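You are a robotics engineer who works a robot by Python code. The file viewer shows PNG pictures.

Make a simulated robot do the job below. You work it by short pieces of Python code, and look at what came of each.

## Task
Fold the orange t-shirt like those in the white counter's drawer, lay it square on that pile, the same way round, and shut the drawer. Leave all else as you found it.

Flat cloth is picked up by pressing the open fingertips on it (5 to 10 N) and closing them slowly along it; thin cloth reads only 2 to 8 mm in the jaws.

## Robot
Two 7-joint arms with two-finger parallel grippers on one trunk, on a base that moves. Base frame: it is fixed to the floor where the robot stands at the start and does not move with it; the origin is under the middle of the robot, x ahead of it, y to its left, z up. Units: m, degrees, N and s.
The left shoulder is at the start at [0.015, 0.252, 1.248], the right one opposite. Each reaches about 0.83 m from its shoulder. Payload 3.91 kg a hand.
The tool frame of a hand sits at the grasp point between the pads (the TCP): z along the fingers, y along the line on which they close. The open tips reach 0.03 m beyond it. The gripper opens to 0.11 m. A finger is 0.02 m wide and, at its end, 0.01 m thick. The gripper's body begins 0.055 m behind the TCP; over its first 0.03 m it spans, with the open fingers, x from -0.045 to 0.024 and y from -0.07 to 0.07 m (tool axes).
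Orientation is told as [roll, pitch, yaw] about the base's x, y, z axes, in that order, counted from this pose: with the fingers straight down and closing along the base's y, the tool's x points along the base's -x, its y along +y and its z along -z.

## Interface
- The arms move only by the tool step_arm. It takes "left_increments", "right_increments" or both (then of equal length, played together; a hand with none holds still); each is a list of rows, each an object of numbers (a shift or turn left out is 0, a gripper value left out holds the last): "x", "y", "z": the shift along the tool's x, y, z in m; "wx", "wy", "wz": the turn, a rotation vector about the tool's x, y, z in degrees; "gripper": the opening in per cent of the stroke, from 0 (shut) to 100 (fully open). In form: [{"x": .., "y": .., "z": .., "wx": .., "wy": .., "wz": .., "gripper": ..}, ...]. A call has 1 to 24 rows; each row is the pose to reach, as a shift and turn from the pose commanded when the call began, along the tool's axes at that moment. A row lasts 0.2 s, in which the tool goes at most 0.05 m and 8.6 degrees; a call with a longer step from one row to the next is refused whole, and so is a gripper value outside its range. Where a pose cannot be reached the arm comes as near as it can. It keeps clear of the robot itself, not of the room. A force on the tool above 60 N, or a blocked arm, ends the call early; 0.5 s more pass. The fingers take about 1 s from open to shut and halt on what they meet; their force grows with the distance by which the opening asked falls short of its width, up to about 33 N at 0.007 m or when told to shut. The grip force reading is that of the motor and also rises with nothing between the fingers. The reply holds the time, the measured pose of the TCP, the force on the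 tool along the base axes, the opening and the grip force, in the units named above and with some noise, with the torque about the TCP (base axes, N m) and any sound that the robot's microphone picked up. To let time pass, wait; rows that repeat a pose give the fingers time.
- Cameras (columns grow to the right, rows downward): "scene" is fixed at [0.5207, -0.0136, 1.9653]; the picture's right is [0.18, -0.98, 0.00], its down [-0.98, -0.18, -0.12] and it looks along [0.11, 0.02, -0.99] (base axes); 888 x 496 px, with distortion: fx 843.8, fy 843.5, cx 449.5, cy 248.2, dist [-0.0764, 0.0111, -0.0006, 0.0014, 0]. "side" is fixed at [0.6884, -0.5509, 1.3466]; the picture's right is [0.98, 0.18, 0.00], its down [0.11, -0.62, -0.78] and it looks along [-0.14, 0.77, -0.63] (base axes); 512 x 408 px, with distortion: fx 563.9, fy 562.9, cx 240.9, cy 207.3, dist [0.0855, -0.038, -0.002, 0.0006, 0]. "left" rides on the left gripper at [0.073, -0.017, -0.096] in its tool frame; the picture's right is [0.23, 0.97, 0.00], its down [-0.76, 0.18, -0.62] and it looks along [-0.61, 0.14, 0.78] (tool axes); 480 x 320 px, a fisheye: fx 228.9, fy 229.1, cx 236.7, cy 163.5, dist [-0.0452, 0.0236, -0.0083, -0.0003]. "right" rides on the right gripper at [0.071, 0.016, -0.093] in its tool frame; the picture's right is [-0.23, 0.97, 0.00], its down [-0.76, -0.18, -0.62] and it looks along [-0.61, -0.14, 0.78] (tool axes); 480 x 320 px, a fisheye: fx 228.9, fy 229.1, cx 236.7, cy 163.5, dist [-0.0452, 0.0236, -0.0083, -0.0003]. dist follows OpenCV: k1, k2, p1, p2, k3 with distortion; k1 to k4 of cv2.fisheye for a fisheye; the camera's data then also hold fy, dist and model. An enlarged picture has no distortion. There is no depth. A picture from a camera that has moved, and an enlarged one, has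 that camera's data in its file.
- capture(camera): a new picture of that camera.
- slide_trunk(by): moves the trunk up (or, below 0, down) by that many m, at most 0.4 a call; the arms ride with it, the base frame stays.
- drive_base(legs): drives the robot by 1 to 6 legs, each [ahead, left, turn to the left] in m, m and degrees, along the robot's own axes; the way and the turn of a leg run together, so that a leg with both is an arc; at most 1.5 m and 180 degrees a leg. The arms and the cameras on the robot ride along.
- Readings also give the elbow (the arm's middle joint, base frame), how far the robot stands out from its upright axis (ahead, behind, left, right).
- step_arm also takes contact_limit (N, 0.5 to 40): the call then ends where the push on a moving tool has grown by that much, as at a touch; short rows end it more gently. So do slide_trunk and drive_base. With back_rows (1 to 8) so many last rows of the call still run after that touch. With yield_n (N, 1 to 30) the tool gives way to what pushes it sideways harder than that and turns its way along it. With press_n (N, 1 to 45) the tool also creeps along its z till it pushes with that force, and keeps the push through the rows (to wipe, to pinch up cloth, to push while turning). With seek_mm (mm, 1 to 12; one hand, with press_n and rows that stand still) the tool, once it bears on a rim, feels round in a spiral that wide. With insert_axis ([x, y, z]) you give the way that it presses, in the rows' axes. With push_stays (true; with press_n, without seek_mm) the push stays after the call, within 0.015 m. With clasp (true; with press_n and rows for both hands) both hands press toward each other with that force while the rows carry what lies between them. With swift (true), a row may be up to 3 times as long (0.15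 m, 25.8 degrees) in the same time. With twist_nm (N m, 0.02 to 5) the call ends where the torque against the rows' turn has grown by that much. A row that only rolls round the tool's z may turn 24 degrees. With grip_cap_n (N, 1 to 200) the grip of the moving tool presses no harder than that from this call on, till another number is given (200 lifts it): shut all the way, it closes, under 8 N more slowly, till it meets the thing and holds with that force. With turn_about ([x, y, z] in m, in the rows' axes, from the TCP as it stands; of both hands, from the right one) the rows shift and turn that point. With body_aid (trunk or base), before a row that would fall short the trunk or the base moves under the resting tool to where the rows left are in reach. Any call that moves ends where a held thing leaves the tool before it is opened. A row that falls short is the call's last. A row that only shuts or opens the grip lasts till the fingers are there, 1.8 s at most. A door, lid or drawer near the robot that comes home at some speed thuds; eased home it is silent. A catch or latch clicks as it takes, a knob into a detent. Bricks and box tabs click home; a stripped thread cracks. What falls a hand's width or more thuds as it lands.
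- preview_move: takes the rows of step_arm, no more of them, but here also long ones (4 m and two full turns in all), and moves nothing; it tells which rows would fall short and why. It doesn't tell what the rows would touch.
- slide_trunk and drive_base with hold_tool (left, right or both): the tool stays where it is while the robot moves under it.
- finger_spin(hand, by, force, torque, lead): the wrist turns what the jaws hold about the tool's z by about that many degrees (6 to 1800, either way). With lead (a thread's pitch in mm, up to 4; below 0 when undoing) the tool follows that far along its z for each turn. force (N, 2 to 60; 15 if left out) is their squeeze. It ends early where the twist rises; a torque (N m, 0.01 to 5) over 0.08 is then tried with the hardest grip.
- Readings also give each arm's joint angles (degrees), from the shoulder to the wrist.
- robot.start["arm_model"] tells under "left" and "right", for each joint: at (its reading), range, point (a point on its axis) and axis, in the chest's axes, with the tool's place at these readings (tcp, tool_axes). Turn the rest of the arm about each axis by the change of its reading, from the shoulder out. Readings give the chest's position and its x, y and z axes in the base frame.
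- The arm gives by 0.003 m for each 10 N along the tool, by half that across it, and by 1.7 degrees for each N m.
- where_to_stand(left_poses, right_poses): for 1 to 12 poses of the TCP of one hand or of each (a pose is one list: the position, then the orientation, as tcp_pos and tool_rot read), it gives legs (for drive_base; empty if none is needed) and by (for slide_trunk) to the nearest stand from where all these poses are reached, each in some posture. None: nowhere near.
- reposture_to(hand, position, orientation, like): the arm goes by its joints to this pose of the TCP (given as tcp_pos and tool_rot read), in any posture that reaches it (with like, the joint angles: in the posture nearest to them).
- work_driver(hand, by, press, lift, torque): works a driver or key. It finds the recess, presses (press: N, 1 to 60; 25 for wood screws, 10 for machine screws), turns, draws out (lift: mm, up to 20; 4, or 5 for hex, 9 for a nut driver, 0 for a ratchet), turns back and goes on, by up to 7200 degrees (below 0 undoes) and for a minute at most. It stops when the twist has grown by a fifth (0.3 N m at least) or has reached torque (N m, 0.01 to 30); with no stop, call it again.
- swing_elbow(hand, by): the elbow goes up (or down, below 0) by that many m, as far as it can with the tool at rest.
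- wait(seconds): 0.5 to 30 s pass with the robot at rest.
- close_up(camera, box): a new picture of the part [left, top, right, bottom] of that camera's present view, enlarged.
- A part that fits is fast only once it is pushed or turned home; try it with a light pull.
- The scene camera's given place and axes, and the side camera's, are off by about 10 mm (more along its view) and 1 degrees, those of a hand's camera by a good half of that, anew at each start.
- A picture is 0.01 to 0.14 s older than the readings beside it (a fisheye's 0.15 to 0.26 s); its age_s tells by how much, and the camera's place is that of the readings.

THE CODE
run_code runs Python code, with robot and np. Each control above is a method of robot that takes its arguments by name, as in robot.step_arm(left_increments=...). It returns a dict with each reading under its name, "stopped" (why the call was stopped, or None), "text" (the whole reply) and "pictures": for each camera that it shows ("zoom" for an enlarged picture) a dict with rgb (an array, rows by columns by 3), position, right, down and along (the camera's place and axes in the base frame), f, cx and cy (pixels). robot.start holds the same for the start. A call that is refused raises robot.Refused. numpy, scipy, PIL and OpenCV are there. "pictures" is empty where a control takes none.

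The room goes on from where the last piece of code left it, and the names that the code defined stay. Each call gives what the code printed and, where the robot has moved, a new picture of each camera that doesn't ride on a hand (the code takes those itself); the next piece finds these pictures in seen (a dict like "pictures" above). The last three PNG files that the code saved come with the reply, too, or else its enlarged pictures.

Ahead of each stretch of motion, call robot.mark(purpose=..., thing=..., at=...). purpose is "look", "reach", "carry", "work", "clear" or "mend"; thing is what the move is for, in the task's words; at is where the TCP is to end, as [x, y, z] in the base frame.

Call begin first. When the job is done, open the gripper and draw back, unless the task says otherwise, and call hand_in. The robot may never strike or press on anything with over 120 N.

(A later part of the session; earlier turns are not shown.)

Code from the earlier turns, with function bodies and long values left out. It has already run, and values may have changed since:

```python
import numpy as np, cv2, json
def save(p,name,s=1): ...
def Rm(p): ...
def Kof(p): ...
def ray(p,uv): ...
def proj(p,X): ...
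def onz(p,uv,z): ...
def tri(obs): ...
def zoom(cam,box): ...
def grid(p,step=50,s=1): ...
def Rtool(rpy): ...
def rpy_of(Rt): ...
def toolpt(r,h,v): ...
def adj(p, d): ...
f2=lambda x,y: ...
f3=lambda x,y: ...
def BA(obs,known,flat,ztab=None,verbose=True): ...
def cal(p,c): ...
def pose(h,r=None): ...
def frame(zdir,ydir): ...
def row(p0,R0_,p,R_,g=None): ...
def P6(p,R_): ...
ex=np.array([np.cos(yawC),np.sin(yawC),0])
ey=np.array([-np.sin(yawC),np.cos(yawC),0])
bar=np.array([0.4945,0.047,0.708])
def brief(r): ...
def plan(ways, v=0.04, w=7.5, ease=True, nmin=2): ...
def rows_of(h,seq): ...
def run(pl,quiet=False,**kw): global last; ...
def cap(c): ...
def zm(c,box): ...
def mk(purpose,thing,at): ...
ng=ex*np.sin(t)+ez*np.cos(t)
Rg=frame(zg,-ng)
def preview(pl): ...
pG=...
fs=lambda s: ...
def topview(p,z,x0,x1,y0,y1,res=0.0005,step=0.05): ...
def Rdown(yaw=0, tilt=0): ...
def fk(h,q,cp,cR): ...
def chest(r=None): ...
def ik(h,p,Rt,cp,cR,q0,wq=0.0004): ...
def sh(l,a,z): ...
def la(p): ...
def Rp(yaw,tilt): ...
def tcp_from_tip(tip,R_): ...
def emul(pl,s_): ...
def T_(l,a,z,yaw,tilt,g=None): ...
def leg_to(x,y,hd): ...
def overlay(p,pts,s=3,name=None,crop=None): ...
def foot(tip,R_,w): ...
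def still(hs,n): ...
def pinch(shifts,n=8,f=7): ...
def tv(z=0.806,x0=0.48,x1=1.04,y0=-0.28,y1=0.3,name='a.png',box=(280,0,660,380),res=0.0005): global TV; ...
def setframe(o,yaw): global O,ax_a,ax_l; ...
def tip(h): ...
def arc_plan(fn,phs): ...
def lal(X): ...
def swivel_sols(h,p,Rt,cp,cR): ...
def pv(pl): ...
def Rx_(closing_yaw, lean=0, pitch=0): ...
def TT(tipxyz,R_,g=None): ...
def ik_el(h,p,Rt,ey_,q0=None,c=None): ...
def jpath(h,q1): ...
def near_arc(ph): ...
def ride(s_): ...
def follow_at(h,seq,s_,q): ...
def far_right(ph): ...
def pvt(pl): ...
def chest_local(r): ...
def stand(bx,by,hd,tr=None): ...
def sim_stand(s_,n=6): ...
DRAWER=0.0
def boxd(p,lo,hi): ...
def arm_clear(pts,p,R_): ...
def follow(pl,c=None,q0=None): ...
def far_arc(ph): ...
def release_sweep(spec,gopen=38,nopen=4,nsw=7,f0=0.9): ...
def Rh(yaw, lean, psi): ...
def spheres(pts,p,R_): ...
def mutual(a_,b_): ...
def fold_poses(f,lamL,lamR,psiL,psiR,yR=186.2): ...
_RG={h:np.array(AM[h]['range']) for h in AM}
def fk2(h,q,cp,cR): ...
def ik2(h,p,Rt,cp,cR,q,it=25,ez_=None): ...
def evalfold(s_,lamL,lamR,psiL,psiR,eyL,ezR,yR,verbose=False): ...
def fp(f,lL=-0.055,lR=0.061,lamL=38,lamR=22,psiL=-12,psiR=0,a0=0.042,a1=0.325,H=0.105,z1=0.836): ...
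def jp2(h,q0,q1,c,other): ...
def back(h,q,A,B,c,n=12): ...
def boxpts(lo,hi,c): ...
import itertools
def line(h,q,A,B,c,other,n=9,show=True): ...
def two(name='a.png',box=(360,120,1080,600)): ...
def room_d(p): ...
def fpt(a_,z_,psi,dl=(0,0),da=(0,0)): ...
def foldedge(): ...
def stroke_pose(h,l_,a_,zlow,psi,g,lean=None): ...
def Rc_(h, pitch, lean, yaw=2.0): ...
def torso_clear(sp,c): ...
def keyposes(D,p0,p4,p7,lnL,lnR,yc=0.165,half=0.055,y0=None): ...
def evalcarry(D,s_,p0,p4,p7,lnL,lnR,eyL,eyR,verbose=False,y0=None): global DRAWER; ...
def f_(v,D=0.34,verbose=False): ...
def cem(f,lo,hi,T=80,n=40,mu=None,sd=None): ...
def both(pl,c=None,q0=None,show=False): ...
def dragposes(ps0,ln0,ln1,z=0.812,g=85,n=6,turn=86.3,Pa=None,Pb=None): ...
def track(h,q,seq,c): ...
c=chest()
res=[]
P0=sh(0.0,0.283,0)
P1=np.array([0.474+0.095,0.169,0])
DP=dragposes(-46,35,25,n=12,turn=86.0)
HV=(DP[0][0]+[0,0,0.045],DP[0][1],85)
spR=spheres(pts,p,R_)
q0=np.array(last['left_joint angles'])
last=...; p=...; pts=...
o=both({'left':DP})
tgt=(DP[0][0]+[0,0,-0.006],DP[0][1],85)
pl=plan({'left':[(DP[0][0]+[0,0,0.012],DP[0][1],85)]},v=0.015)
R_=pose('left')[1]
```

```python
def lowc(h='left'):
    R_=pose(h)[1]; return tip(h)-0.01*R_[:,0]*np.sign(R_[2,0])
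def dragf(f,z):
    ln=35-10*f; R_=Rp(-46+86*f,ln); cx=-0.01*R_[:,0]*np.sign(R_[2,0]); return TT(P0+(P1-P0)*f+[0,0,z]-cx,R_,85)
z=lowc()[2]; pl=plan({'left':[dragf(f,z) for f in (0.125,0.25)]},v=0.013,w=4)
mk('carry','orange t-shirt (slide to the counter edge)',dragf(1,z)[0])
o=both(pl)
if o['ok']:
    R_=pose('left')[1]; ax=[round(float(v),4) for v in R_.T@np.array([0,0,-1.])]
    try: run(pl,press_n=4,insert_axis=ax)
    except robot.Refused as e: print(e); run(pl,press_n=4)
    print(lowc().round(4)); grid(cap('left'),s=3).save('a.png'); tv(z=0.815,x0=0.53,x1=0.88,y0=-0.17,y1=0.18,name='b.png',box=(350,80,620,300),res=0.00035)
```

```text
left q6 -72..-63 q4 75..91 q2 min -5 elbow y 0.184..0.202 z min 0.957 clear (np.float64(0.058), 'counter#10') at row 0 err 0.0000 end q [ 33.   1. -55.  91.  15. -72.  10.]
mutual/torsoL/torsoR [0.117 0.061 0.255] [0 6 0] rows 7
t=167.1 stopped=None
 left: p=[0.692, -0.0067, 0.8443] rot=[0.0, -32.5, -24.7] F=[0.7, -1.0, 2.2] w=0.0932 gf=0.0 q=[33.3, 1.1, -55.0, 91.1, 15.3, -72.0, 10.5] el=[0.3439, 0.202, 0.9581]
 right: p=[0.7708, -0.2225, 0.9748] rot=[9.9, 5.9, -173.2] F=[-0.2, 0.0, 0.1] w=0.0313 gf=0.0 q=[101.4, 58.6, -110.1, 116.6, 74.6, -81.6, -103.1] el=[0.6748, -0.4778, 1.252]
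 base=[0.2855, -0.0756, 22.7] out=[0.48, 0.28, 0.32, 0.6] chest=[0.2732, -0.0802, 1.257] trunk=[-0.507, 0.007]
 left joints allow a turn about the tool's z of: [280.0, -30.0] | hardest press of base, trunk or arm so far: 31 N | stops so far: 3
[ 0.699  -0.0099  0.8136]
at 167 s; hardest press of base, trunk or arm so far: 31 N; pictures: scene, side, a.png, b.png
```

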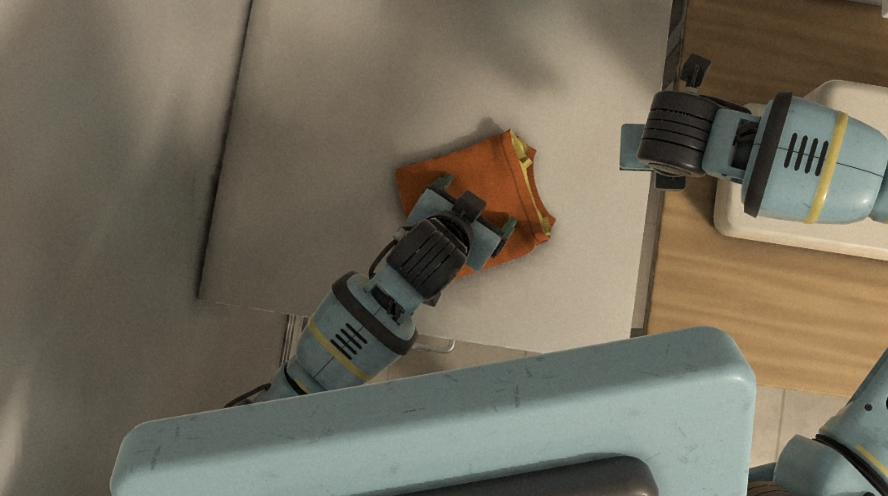

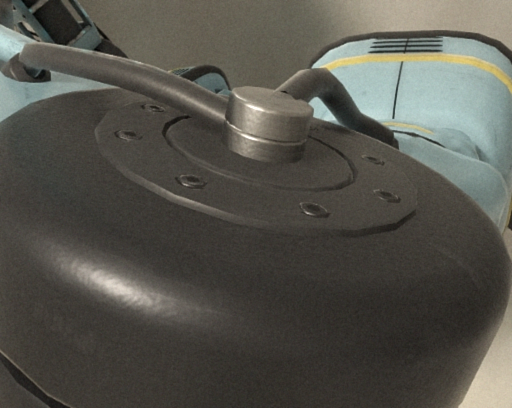

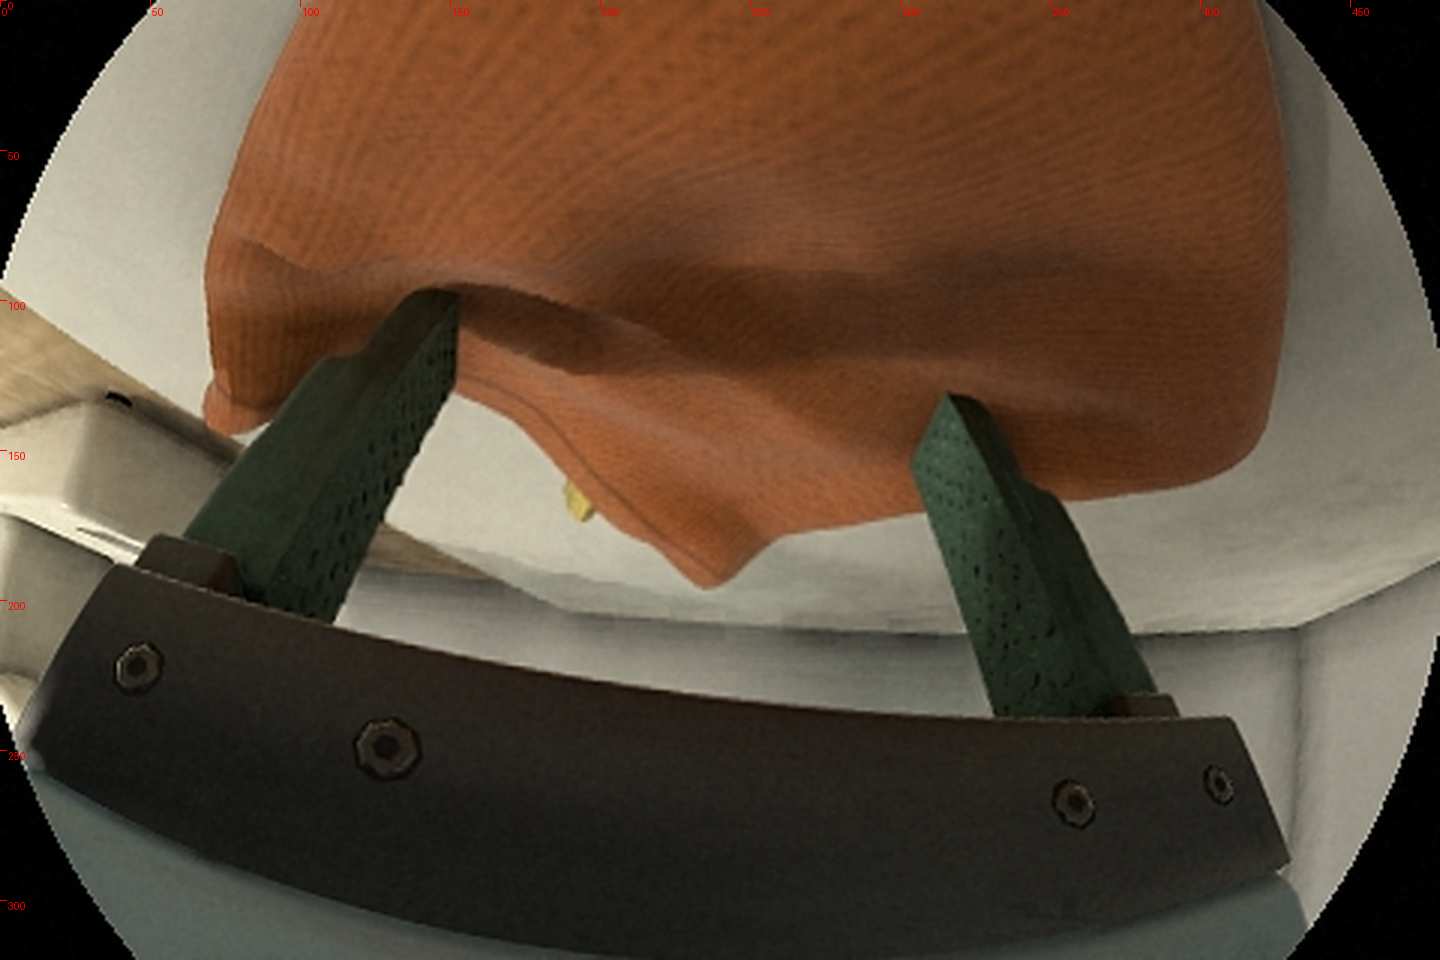

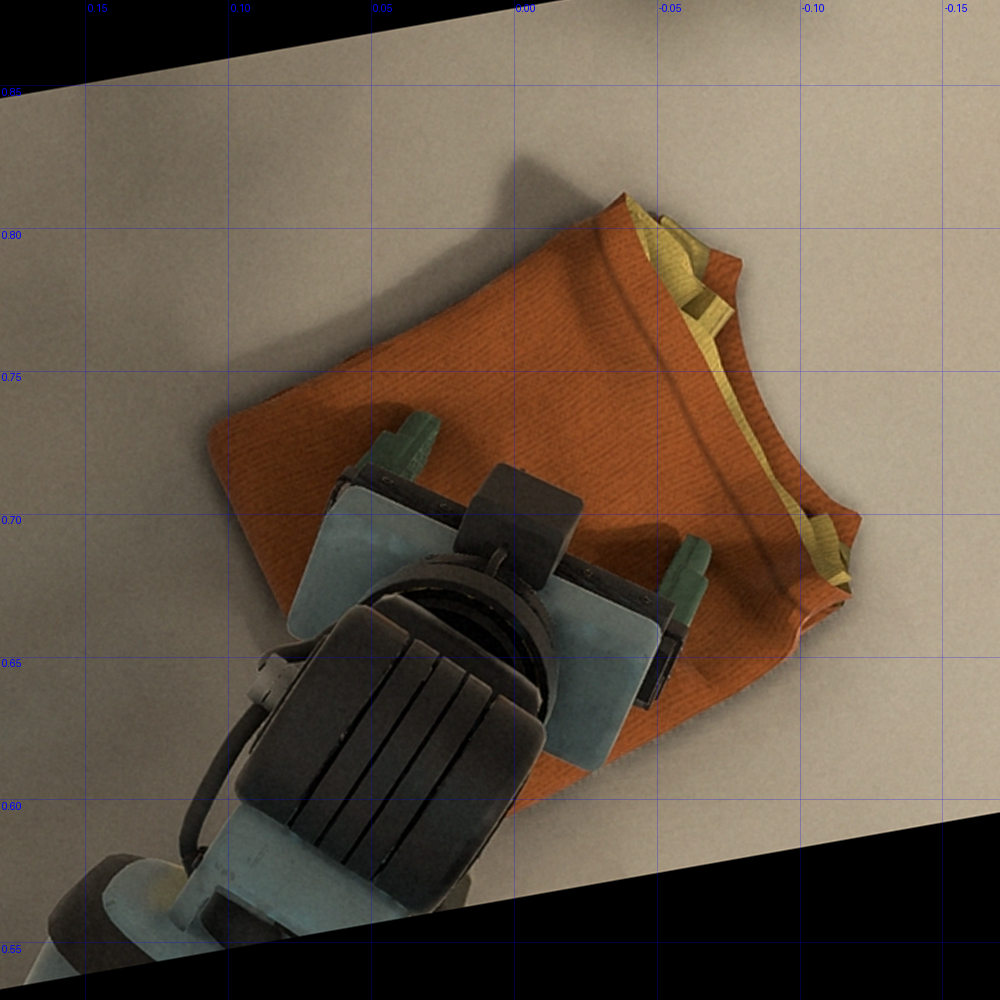

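```python
z=lowc()[2]; pl=plan({'left':[dragf(f,z) for f in (0.4,0.55,0.7,0.85,1.0)]},v=0.015,w=4.5)
o=both(pl); t=pv(pl); print(t)
if o['ok'] and t=='ok':
    R_=pose('left')[1]; ax=[round(float(v),4) for v in R_.T@np.array([0,0,-1.])]
    run(pl,press_n=4,insert_axis=ax)
    print(lowc().round(4)); grid(cap('left'),s=3).save('a.png'); tv(z=0.815,x0=0.42,x1=0.74,y0=0.02,y1=0.34,name='b.png',box=(210,150,460,400),res=0.00032)
```

```text
left q6 -99..-73 q4 92..116 q2 min 2 elbow y 0.201..0.207 z min 0.924 clear (np.float64(0.063), 'counter#10') at row 0 err 0.0000 end q [ 12.   8. -37. 116. -12. -99.  52.]
mutual/torsoL/torsoR [0.168 0.054 0.255] [ 0 15  0] rows 16
ok
t=170.7 stopped=None
 left: p=[0.5653, 0.1662, 0.8436] rot=[0.5, -25.3, 39.6] F=[0.9, -1.2, 3.1] w=0.0932 gf=0.1 q=[11.4, 7.1, -36.7, 115.3, -13.6, -98.3, 51.1] el=[0.222, 0.197, 0.9231]
 right: p=[0.7708, -0.2225, 0.9748] rot=[9.9, 5.9, -173.2] F=[-0.4, -0.1, 0.1] w=0.0313 gf=0.0 q=[101.4, 58.6, -110.1, 116.6, 74.6, -81.6, -103.1] el=[0.6748, -0.4778, 1.252]
 base=[0.2855, -0.0756, 22.7] out=[0.48, 0.28, 0.35, 0.6] chest=[0.2733, -0.0803, 1.257] trunk=[-0.507, 0.007]
 left joints allow a turn about the tool's z of: [320.0, -20.0] | hardest press of base, trunk or arm so far: 31 N | stops so far: 3
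[0.568  0.1688 0.8122]
at 171 s; hardest press of base, trunk or arm so far: 31 N; pictures: scene, side, a.png, b.png
```

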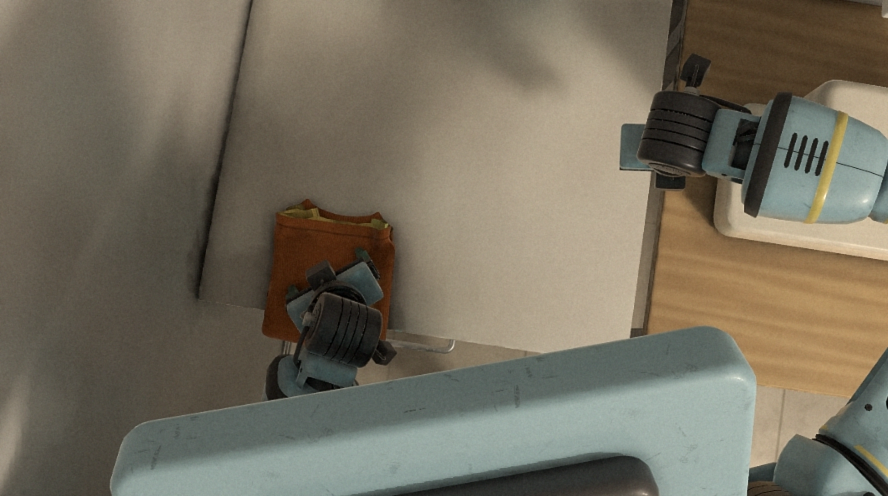

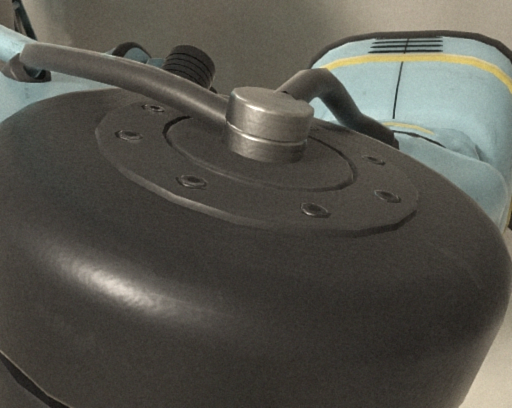

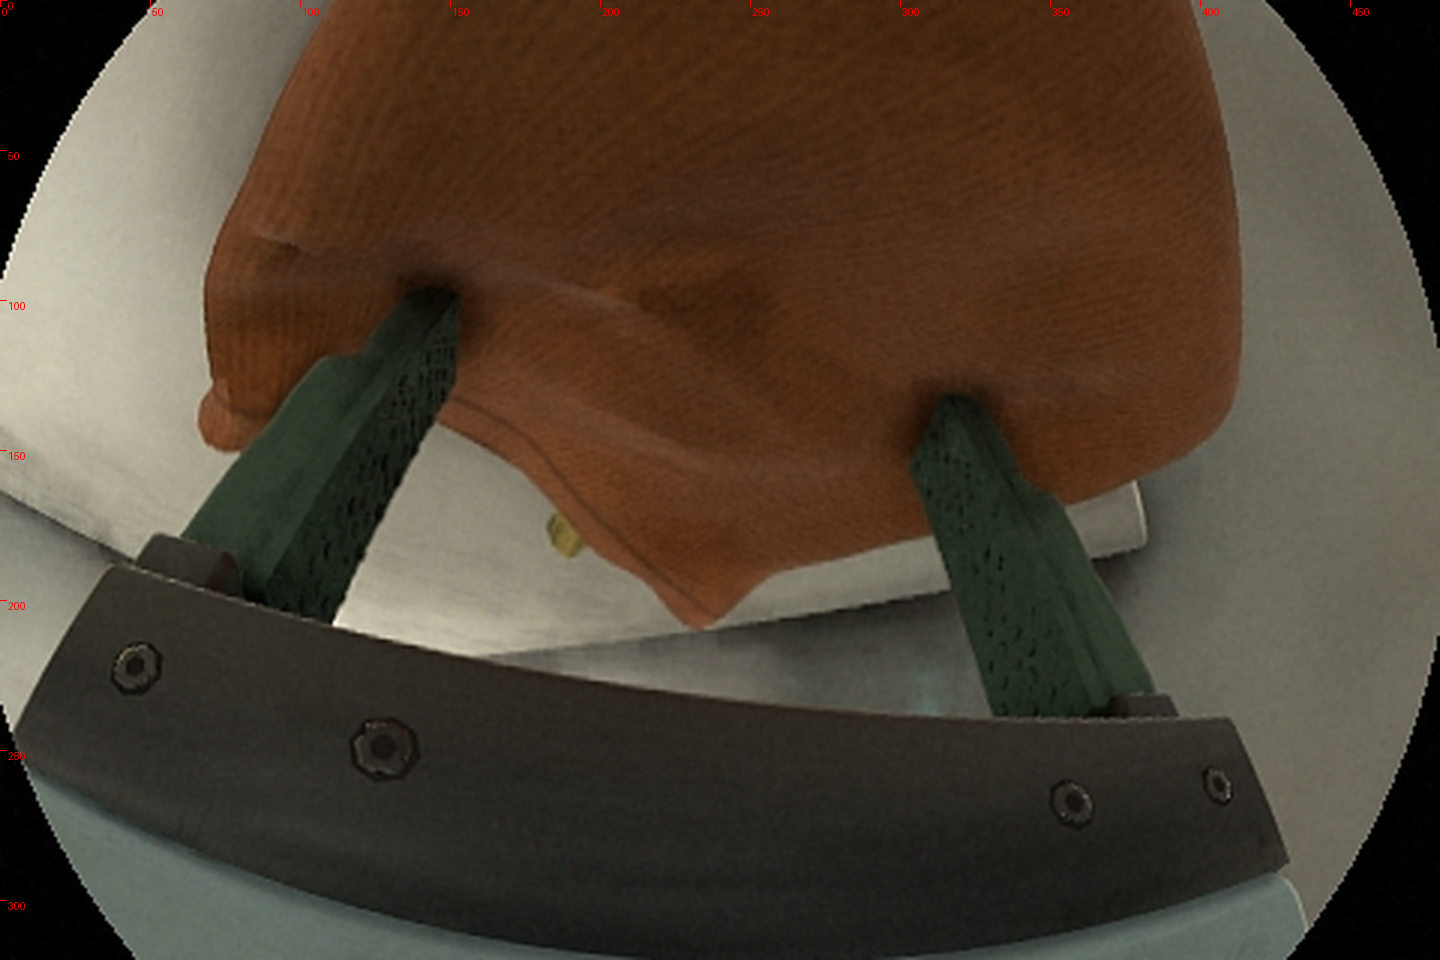

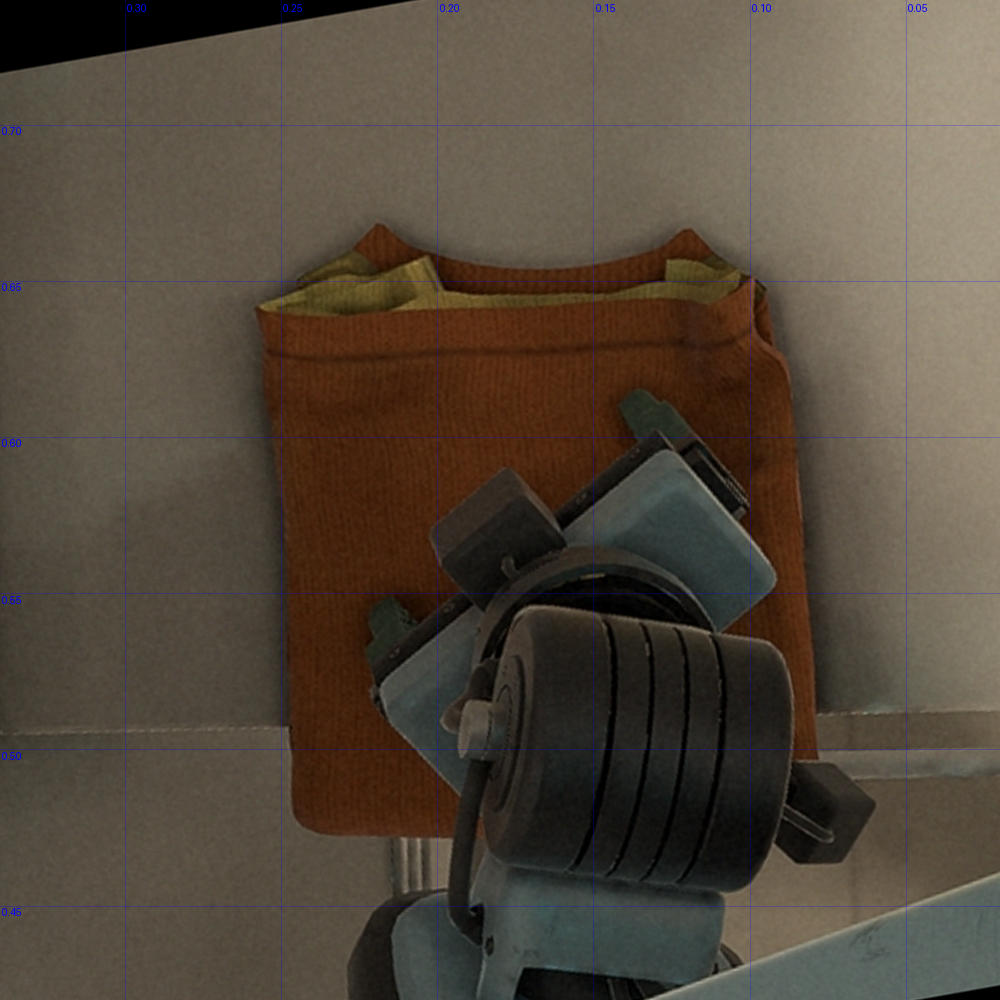

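```python
print(np.round(Rg,3),pG,np.round(ng,3),np.round(ex,3))
def keyposes(D,p0,p4,p7,lnL,lnR,yc=0.165,half=0.053,y0=None):
    xf=0.795-D; xc=0.606-D; y0=y0 or yc
    K=[(0.499,0.812,p0,y0),(0.50,0.90,p0-12,y0),(0.48,0.985,(p0+2*p4)/3,y0),(0.37,0.94,(p0+5*p4)/6,(y0+yc)/2),(xc-0.025,0.865,p4,yc),(xc+0.04,0.83,p4-2,yc),(xc+0.11,0.78,(p4+p7)/2,yc),(xf-0.035,0.735,p7,yc),(xf-0.005,0.745,p7,yc)]
    return [(TT((x,y+half,z),Rc_('left',p,lnL),0),TT((x,y-half,z),Rc_('right',p,lnR),0)) for x,z,p,y in K]
def evalcarry(D,s_,p0,p4,p7,lnL,lnR,eyL,eyR,verbose=False,y0=None,c=None):
    global DRAWER,Q0; DRAWER=D
    c=c or stand(*s_); KP=keyposes(D,p0,p4,p7,lnL,lnR,y0=y0); A,B=KP[0]
    qL=ik2('left',A[0],A[1],*c,[30,0,0,90,0,-40,-85],60,(1,eyL))[0]; qR=ik2('right',B[0],B[1],*c,[45,10,-45,80,0,-45,-30],60,(1,eyR))[0]; q0=Q0=(qL,qR); o=[]
    for k in range(len(KP)):
        A,B=KP[k]; qL,e1,p1=ik2('left',A[0],A[1],*c,qL); qR,e2,p2=ik2('right',B[0],B[1],*c,qR)
        lim=min(np.minimum(q-_RG[h][:,0],_RG[h][:,1]-q).min() for h,q in (('left',qL),('right',qR)))
        s1,s2=spheres(p1,A[0],A[1]),spheres(p2,B[0],B[1])
        o.append([qL[1]+0.23*qL[0],qL[3],qL[5],e1*1e3,qR[1]+0.23*qR[0],qR[3],qR[5],e2*1e3,lim,mutual(s1,s2)[0]*1e3,arm_clear(p1,A[0],A[1])[0]*1e3,arm_clear(p2,B[0],B[1])[0]*1e3,torso_clear(s1,c)*1e3,torso_clear(s2,c)*1e3])
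    o=np.array(o); DRAWER=0
    if verbose: print(o.round(0).astype(int)); print(np.round(q0))
    return min(o[:,8].min()*4,min(o[:,0].min(),o[:,4].min())*6+10,(min(o[:,1].min(),o[:,5].min())-20)*2,o[:,9].min(),o[:,10].min(),o[:,11].min(),o[:,12:].min()-15,min(abs(o[:,2]).min(),abs(o[:,6]).min())*2)-10*max(o[:,3].max(),o[:,7].max(),0.2)+2
lo=np.array([-0.16,-0.13,0,-0.06,58,10,5,0,18,0.12,-0.38]); hi=np.array([-0.05,-0.02,30,0.007,68,42,22,20,45,0.27,-0.15])
b_=cem(lambda v:evalcarry(0.34,tuple(v[:4]),*v[4:]),lo,hi,T=75); print(b_[0],b_[1].round(3)); evalcarry(0.34,tuple(b_[1][:4]),*b_[1][4:],verbose=True)
grid(cap('right'),s=3).save('a.png')
```

```text
[[ 0.024 -0.719  0.694]
 [-1.    -0.018  0.017]
 [ 0.    -0.695 -0.719]] [0.4837 0.046  0.7192] [0.719 0.018 0.695] [1.    0.024 0.   ]
41.0 [-0.102 -0.121 20.89  -0.019 60.889 28.888 22.     8.701 30.     0.163 -0.339]
[[  7  66 -31   0  20  65 -38   0  21  41  52  67  84 132]
 [ 10  77 -61   0  28  80 -53   0  22  41  51 138 108 165]
 [ 11  84 -86   0  30  89 -68   0  21  41  51 229 125 178]
 [ 14 106 -97   0  27 102 -77   0  18  41  48 196 108 164]
 [ 17 124 -97   0  21 109 -81   0  18  41  41 120  93 115]
 [ 15 107 -91   0  24  98 -69   0  24  41  46  87  91 142]
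 [ 12  83 -79   0  24  81 -54   0  26  41  48  79  94 146]
 [  9  59 -69   0  21  62 -43   0  21  41  49  60 102 140]
 [  8  49 -66   0  21  57 -41   0  19  41  50  41 110 143]]
[[ 41.  -2. -19.  66. -10. -31. -76.]
 [ 54.  10. -66.  67. -22. -38.  -1.]]
at 171 s; hardest press of base, trunk or arm so far: 31 N; pictures: a.png
```

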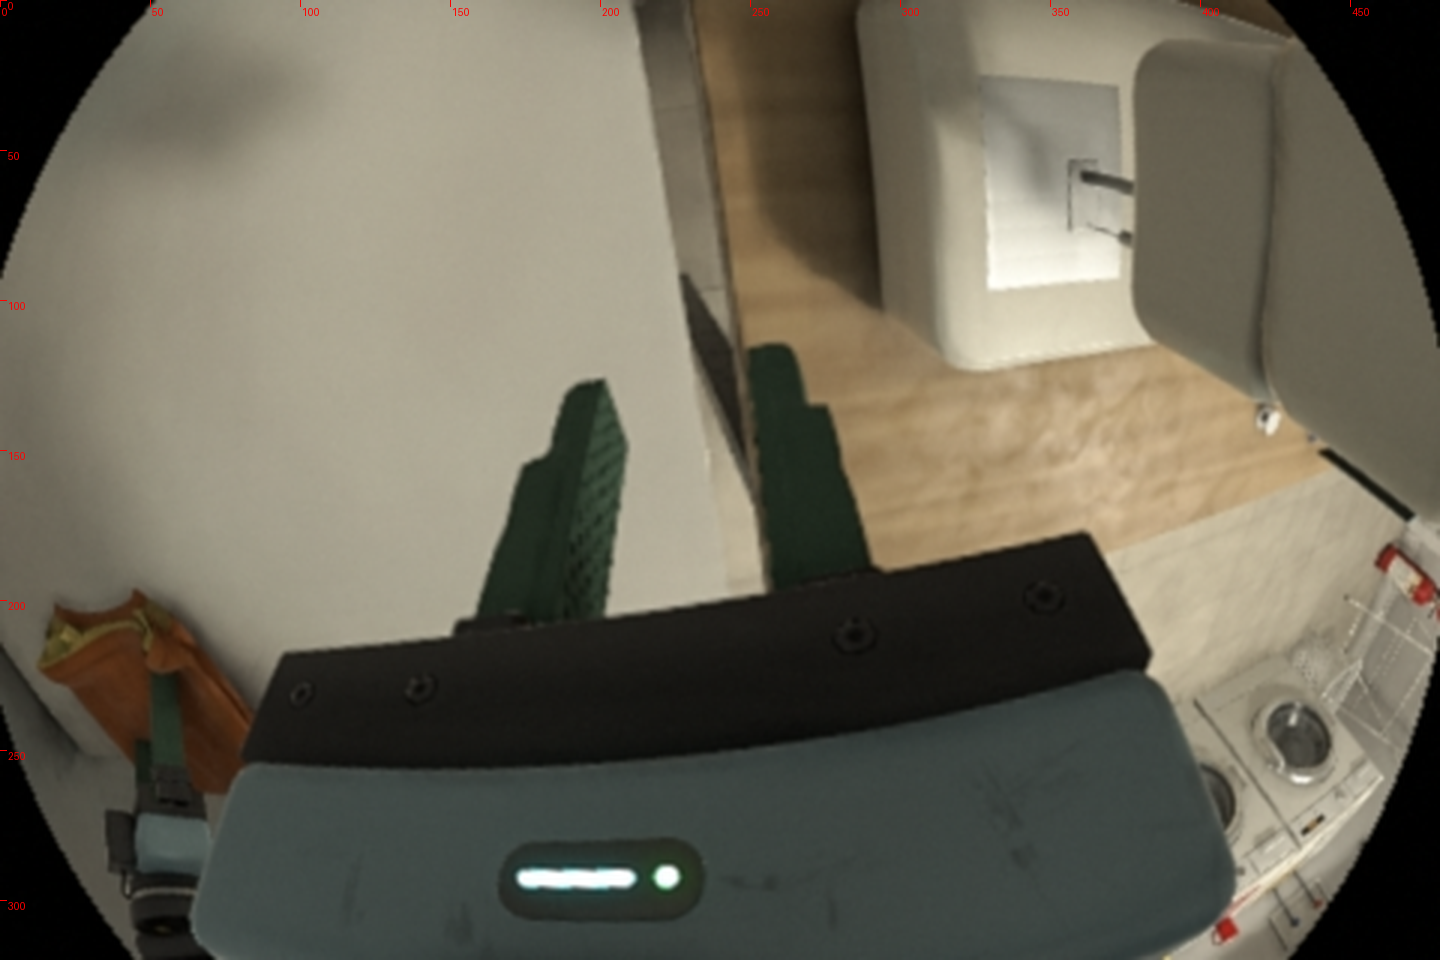

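```python
def Rhandle(lean,pitch=46): return Rc_('right',pitch,lean,yaw=1.4)
def handle_pose(lean,pitch=46,depth=0.011,D=0,yb=0.045,g=0,back=0):
    R_=Rhandle(lean,pitch); z0=Rhandle(0,pitch)[:,2]; b0=bar+ey*(yb-bar[1])-ex*D
    s=depth/(R_[:,2]@z0); return TT(b0+R_[:,2]*(s-back),R_,g)
def evalpull(s_,lean,eyR,D=0.34,verbose=False,c=None):
    global DRAWER,QP; c=c or stand(*s_); A=handle_pose(lean); q=QP=ik2('right',A[0],A[1],*c,[40,5,-45,50,0,-30,-30],60,(1,eyR))[0]; o=[]
    for d in np.linspace(0,D,6):
        DRAWER=d; A=handle_pose(lean,D=d); q,e,pts=ik2('right',A[0],A[1],*c,q); sp=spheres(pts,*A[:2])
        o.append([q[1]+0.23*q[0],q[3],q[5],e*1e3,np.minimum(q-_RG['right'][:,0],_RG['right'][:,1]-q).min(),torso_clear(sp,c)*1e3,pts[3][1]*1e3,pts[3][2]*1e3])
    o=np.array(o); DRAWER=0
    if verbose: print(o.round().astype(int),QP.round())
    return min(o[:,0].min()*6+10,(o[:,1].min()-15)*2,o[:,4].min()*4,o[:,5].min()-15)-10*max(o[:,3].max(),0.2)+2
for s_ in ((-0.10,-0.115,21,-0.02),(-0.105,-0.115,21,-0.035),(-0.115,-0.11,21,-0.05)):
    print(s_,evalcarry(0.34,s_,61,29,22,8.7,30,0.165,-0.32))
    for lean in (25,35): print(lean,evalpull(s_,lean,-0.25,verbose=True))
```

```text
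(-0.1, -0.115, 21, -0.02) 41.0
[[   5   54  -28    0   19   69 -250  934]
 [   1   70  -34    0   18   32 -269  908]
 [  -3   80  -36    0   16   -3 -281  898]
 [  -8   88  -36    0   14  -38 -288  900]
 [ -13   92  -34    0   11  -76 -293  913]
 [ -19   94  -30    0    8 -107 -294  938]] [ 38.  -4. -26.  54. -11. -28. -46.]
25 -121.99535404933599
[[   3   53  -22    0   17   65 -250  931]
 [  -3   69  -26    0   14   16 -259  907]
 [  -9   80  -27    0   11  -30 -264  901]
 [ -15   88  -25    0    8  -69 -268  909]
 [ -20   93  -21    0    5  -97 -272  928]
 [ -26   95  -15    0    2 -115 -274  957]] [ 37.  -6. -15.  53.  20. -22. -84.]
35 -143.44720359594965
(-0.105, -0.115, 21, -0.035) 41.0
[[   4   61  -32    0   18   70 -250  910]
 [   0   75  -37    0   17   32 -265  889]
 [  -4   85  -38    0   15   -5 -275  881]
 [  -9   92  -38    0   13  -44 -282  886]
 [ -14   96  -35    0   10  -76 -286  903]
 [ -20   98  -29    0    6 -112 -287  932]] [ 39.  -5. -22.  61.  -9. -32. -51.]
25 -127.25311653639076
[[   3   60  -26    0   17   66 -250  907]
 [  -3   75  -30    0   14   19 -258  888]
 [  -9   85  -30    0   11  -25 -263  884]
 [ -14   93  -28    0    8  -68 -268  894]
 [ -20   97  -24    0    5  -90 -272  915]
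 [ -25  100  -18    0    2 -115 -275  946]] [ 37.  -6. -13.  60.  18. -26. -83.]
35 -138.6747329683316
(-0.115, -0.11, 21, -0.05) 41.0
[[   6   66  -36    0   19   78 -250  891]
 [   2   79  -40    0   18   41 -264  871]
 [  -3   89  -41    0   16    3 -274  863]
 [  -7   96  -41    0   14  -34 -281  868]
 [ -12  101  -38    0   11  -64 -287  885]
 [ -18  102  -33    0    8 -103 -290  913]] [ 40.  -4. -22.  66.  -7. -36. -54.]
25 -117.5784942939656
[[   4   65  -30    0   18   73 -250  889]
 [  -1   79  -33    0   16   29 -258  870]
 [  -7   89  -34    0   12  -14 -264  866]
 [ -12   97  -32    0    9  -58 -269  875]
 [ -18  102  -28    0    7  -78 -274  896]
 [ -23  104  -21    0    4 -108 -278  928]] [ 39.  -5. -13.  65.  17. -30. -82.]
35 -126.51573641476318
at 171 s; hardest press of base, trunk or arm so far: 31 N; pictures: none, as the robot has not moved
```

```python
def evalpull(s_,lean,ezR,pit0=46,pit1=46,D=0.34,verbose=False,c=None):
    global DRAWER,QP; c=c or stand(*s_); A=handle_pose(lean,pit0); q=QP=ik2('right',A[0],A[1],*c,[50,5,-80,55,10,-30,10],60,(2,ezR))[0]; o=[]
    for d in np.linspace(0,D,6):
        DRAWER=d; A=handle_pose(lean,pit0+(pit1-pit0)*d/D,D=d); q,e,pts=ik2('right',A[0],A[1],*c,q); sp=spheres(pts,*A[:2])
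        o.append([q[1]+0.23*q[0],q[3],q[5],e*1e3,np.minimum(q-_RG['right'][:,0],_RG['right'][:,1]-q).min(),torso_clear(sp,c)*1e3,pts[3][1]*1e3,pts[3][2]*1e3])
    o=np.array(o); DRAWER=0
    if verbose: print(o.round().astype(int),QP.round(),q.round())
    return min(o[:,0].min()*6+10,(o[:,1].min()-15)*2,o[:,4].min()*4,o[:,5].min()-15)-10*max(o[:,3].max(),0.2)+2
for s_ in ((-0.10,-0.115,21,-0.02),(-0.115,-0.11,21,-0.05),(-0.12,-0.10,15,-0.06)):
    print(s_,evalcarry(0.34,s_,61,29,22,8.7,30,0.165,-0.32))
    for lean,ez_ in itertools.product((20,32),(0.97,1.02,1.07)): print('  ',lean,ez_,round(evalpull(s_,lean,ez_)))
evalpull((-0.10,-0.115,21,-0.02),30,1.02,verbose=True)
```

```text
(-0.1, -0.115, 21, -0.02) 41.0
   20 0.97 -13
   20 1.02 26
   20 1.07 30
   32 0.97 -17
   32 1.02 28
   32 1.07 34
(-0.115, -0.11, 21, -0.05) 41.0
   20 0.97 33
   20 1.02 46
   20 1.07 46
   32 0.97 29
   32 1.02 51
   32 1.07 36
(-0.12, -0.1, 15, -0.06) 28.620069891255184
   20 0.97 38
   20 1.02 44
   20 1.07 39
   32 0.97 37
   32 1.02 54
   32 1.07 16
[[  28   54  -27    0   35  163 -289 1020]
 [  31   70  -40    0   39  169 -315 1009]
 [  31   81  -51    0   41  167 -328  993]
 [  30   88  -60    0   40  141 -330  976]
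 [  26   93  -69    0   38   91 -326  956]
 [  22   95  -77    0   34   42 -317  936]] [  67.   12. -101.   54.   -9.  -27.   33.] [  46.   11. -109.   95.  -28.  -77.   34.]
at 171 s; hardest press of base, trunk or arm so far: 31 N; pictures: none, as the robot has not moved
```

```python
S2=(-0.11,-0.112,21.0)
t_=tip('left'); U1=TT(t_+[0,0,0.03],Rp(39.6,27),85); U2=TT(t_+[-0.005,0,0.06],Rp(33,36),55)
pl=plan({'left':[U1,U2]},v=0.025); o=both(pl)
if o['ok']:
    mk('clear','orange t-shirt (folded)',U2[0]); run(pl,quiet=True); print(last['left_elbow'],last['left_joint angles'])
    print(leg_to(*S2),ride(S2))
    mk('reach','drawer handle',handle_pose(28)[0])
    last=robot.drive_base(legs=[leg_to(*S2)]); brief(last)
    tv(z=0.815,x0=0.42,x1=0.74,y0=0.02,y1=0.34,name='b.png',box=(210,150,460,400),res=0.00032)
```

```text
left q6 -102..-98 q4 117..127 q2 min 7 elbow y 0.197..0.219 z min 0.923 clear (np.float64(0.059), 'wall#4') at row 3 err 0.0000 end q [ 11.  12. -42. 127. -19. -98.  48.]
mutual/torsoL/torsoR [0.287 0.037 0.255] [1 3 0] rows 4
[0.2052, 0.2159, 0.9251] [10.2, 11.6, -40.8, 127.4, -18.4, -97.8, 47.7]
[-0.3806, 0.1134, -1.7] {'left': array([0.1668, 0.1211, 0.8996]), 'right': array([ 0.3708, -0.2731,  0.9749])}
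t=175.1 stopped=None
 left: p=[0.1585, 0.118, 0.8994] rot=[-0.5, -35.6, 31.9] F=[-0.1, 0.4, 0.1] w=0.0608 gf=0.1 q=[10.2, 11.5, -40.8, 127.3, -18.4, -97.8, 47.7] el=[-0.1898, 0.1781, 0.9248]
 right: p=[0.3622, -0.2762, 0.975] rot=[10.0, 5.9, -174.9] F=[-0.8, 0.2, 0.3] w=0.0313 gf=0.0 q=[101.4, 58.6, -110.1, 116.6, 74.6, -81.6, -103.1] el=[0.2591, -0.528, 1.2521]
 base=[-0.1209, -0.1182, 21.0] out=[0.48, 0.28, 0.38, 0.6] chest=[-0.1309, -0.1192, 1.2569] trunk=[-0.507, 0.007]
 hardest press of base, trunk or arm so far: 31 N | stops so far: 3
at 175 s; hardest press of base, trunk or arm so far: 31 N; pictures: scene, side, b.png
```

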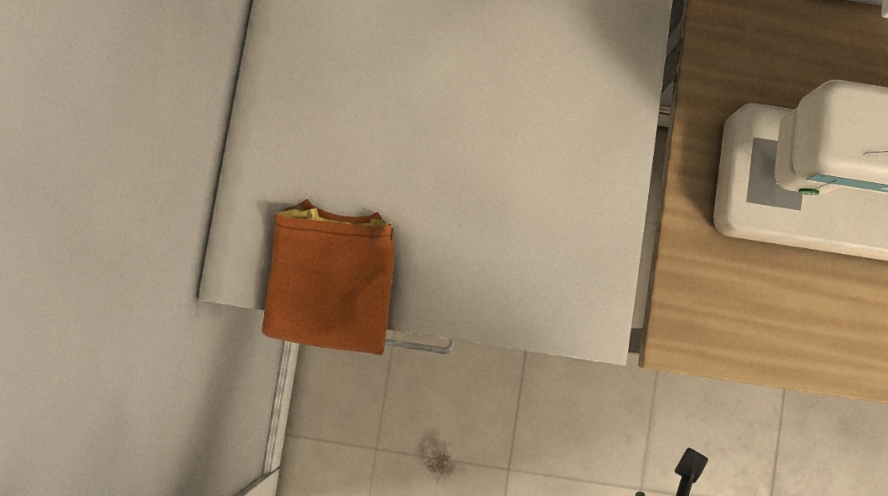

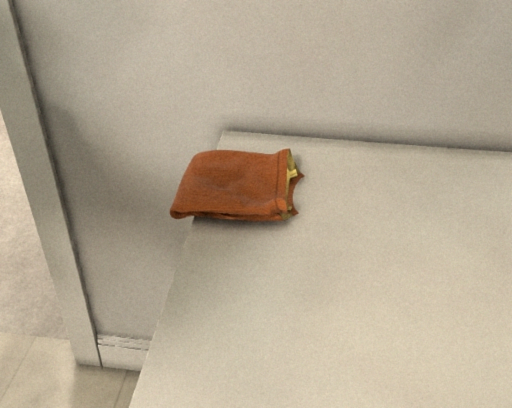

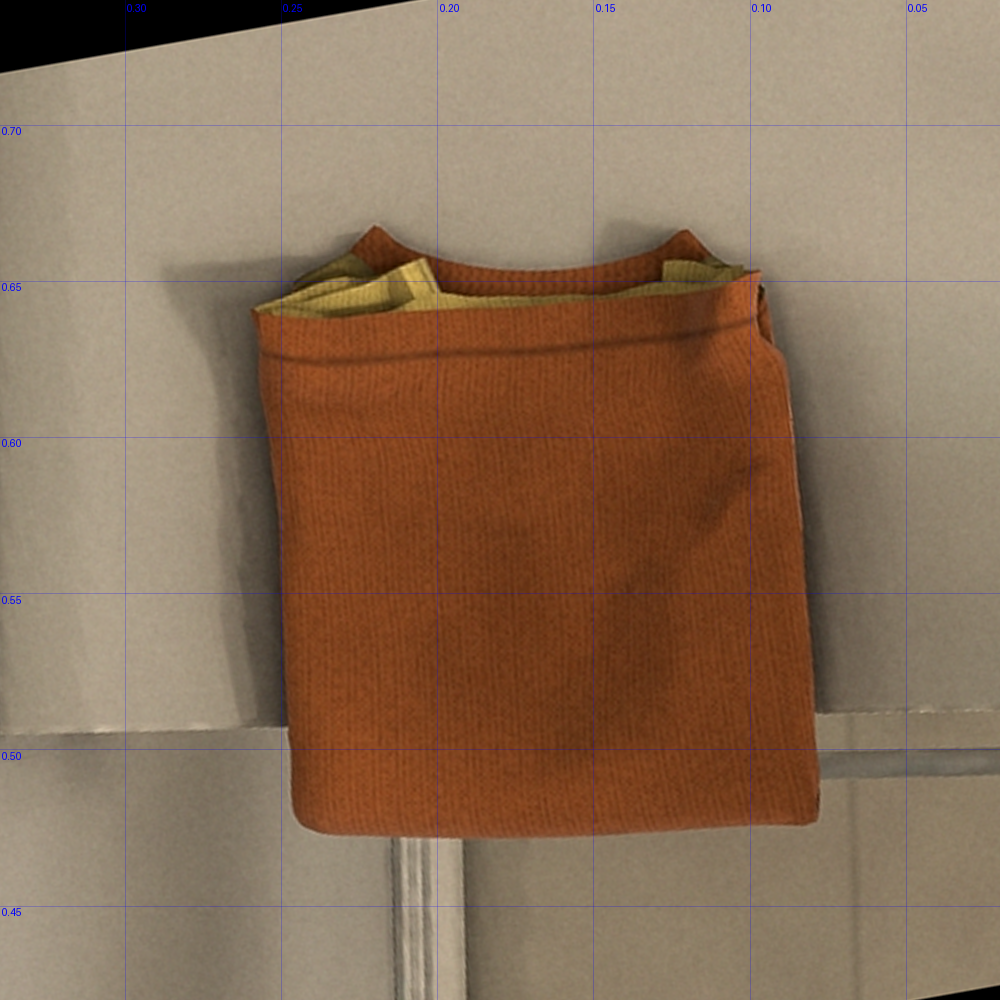

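```python
Zs=zm('side',(150,120,320,250)); Zc=zm('scene',(240,270,480,390)); grid(Zs,s=2).save('a.png'); grid(Zc,s=1.5 if False else 2).save('b.png')
bx,by,hd=last['robot x, y, heading']
for tr in (-0.035,-0.05,-0.065,-0.08):
    s_=(bx,by,hd,tr); print(tr,[round(evalcarry(0.34,s_,61,29,22,8.7,30,0.165,e)) for e in (-0.3,-0.34,-0.38)],[round(evalpull(s_,28,z)) for z in (0.97,1.0,1.03)])
evalcarry(0.34,(bx,by,hd,-0.055),61,29,22,8.7,30,0.165,-0.34,verbose=True)
```

```text
-0.035 [41, 41, 41] [23, 43, 56]
-0.05 [41, 41, 41] [36, 51, 56]
-0.065 [29, 29, 29] [45, 55, 55]
-0.08 [14, 14, 14] [51, 53, 53]
[[   7   73  -38    0   32   75  -47    0   19   41   52   67   96  179]
 [   9   80  -67    0   39   86  -54    0   19   41   51  138  117  197]
 [   9   84  -91    0   42   92  -64    0   17   41   51  229  130  200]
 [  11  108 -103    0   39  107  -74    0   12   41   48  196  116  184]
 [  14  128 -105    0   30  115  -82    0   10   41   41  120   90  130]
 [  12  111  -98    0   35  105  -69    0   17   41   46   87   94  180]
 [  10   88  -86    0   35   88  -54    0   23   41   48   78  101  188]
 [   8   66  -76    0   32   72  -42    0   19   41   49   60  110  181]
 [   8   57  -74    0   32   67  -40    0   17   41   50   41  117  180]]
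[[ 47.  -4. -19.  73.  -9. -38. -79.]
 [ 73.  17. -85.  76. -12. -47.  10.]]
at 175 s; hardest press of base, trunk or arm so far: 31 N; pictures: a.png, b.png
```

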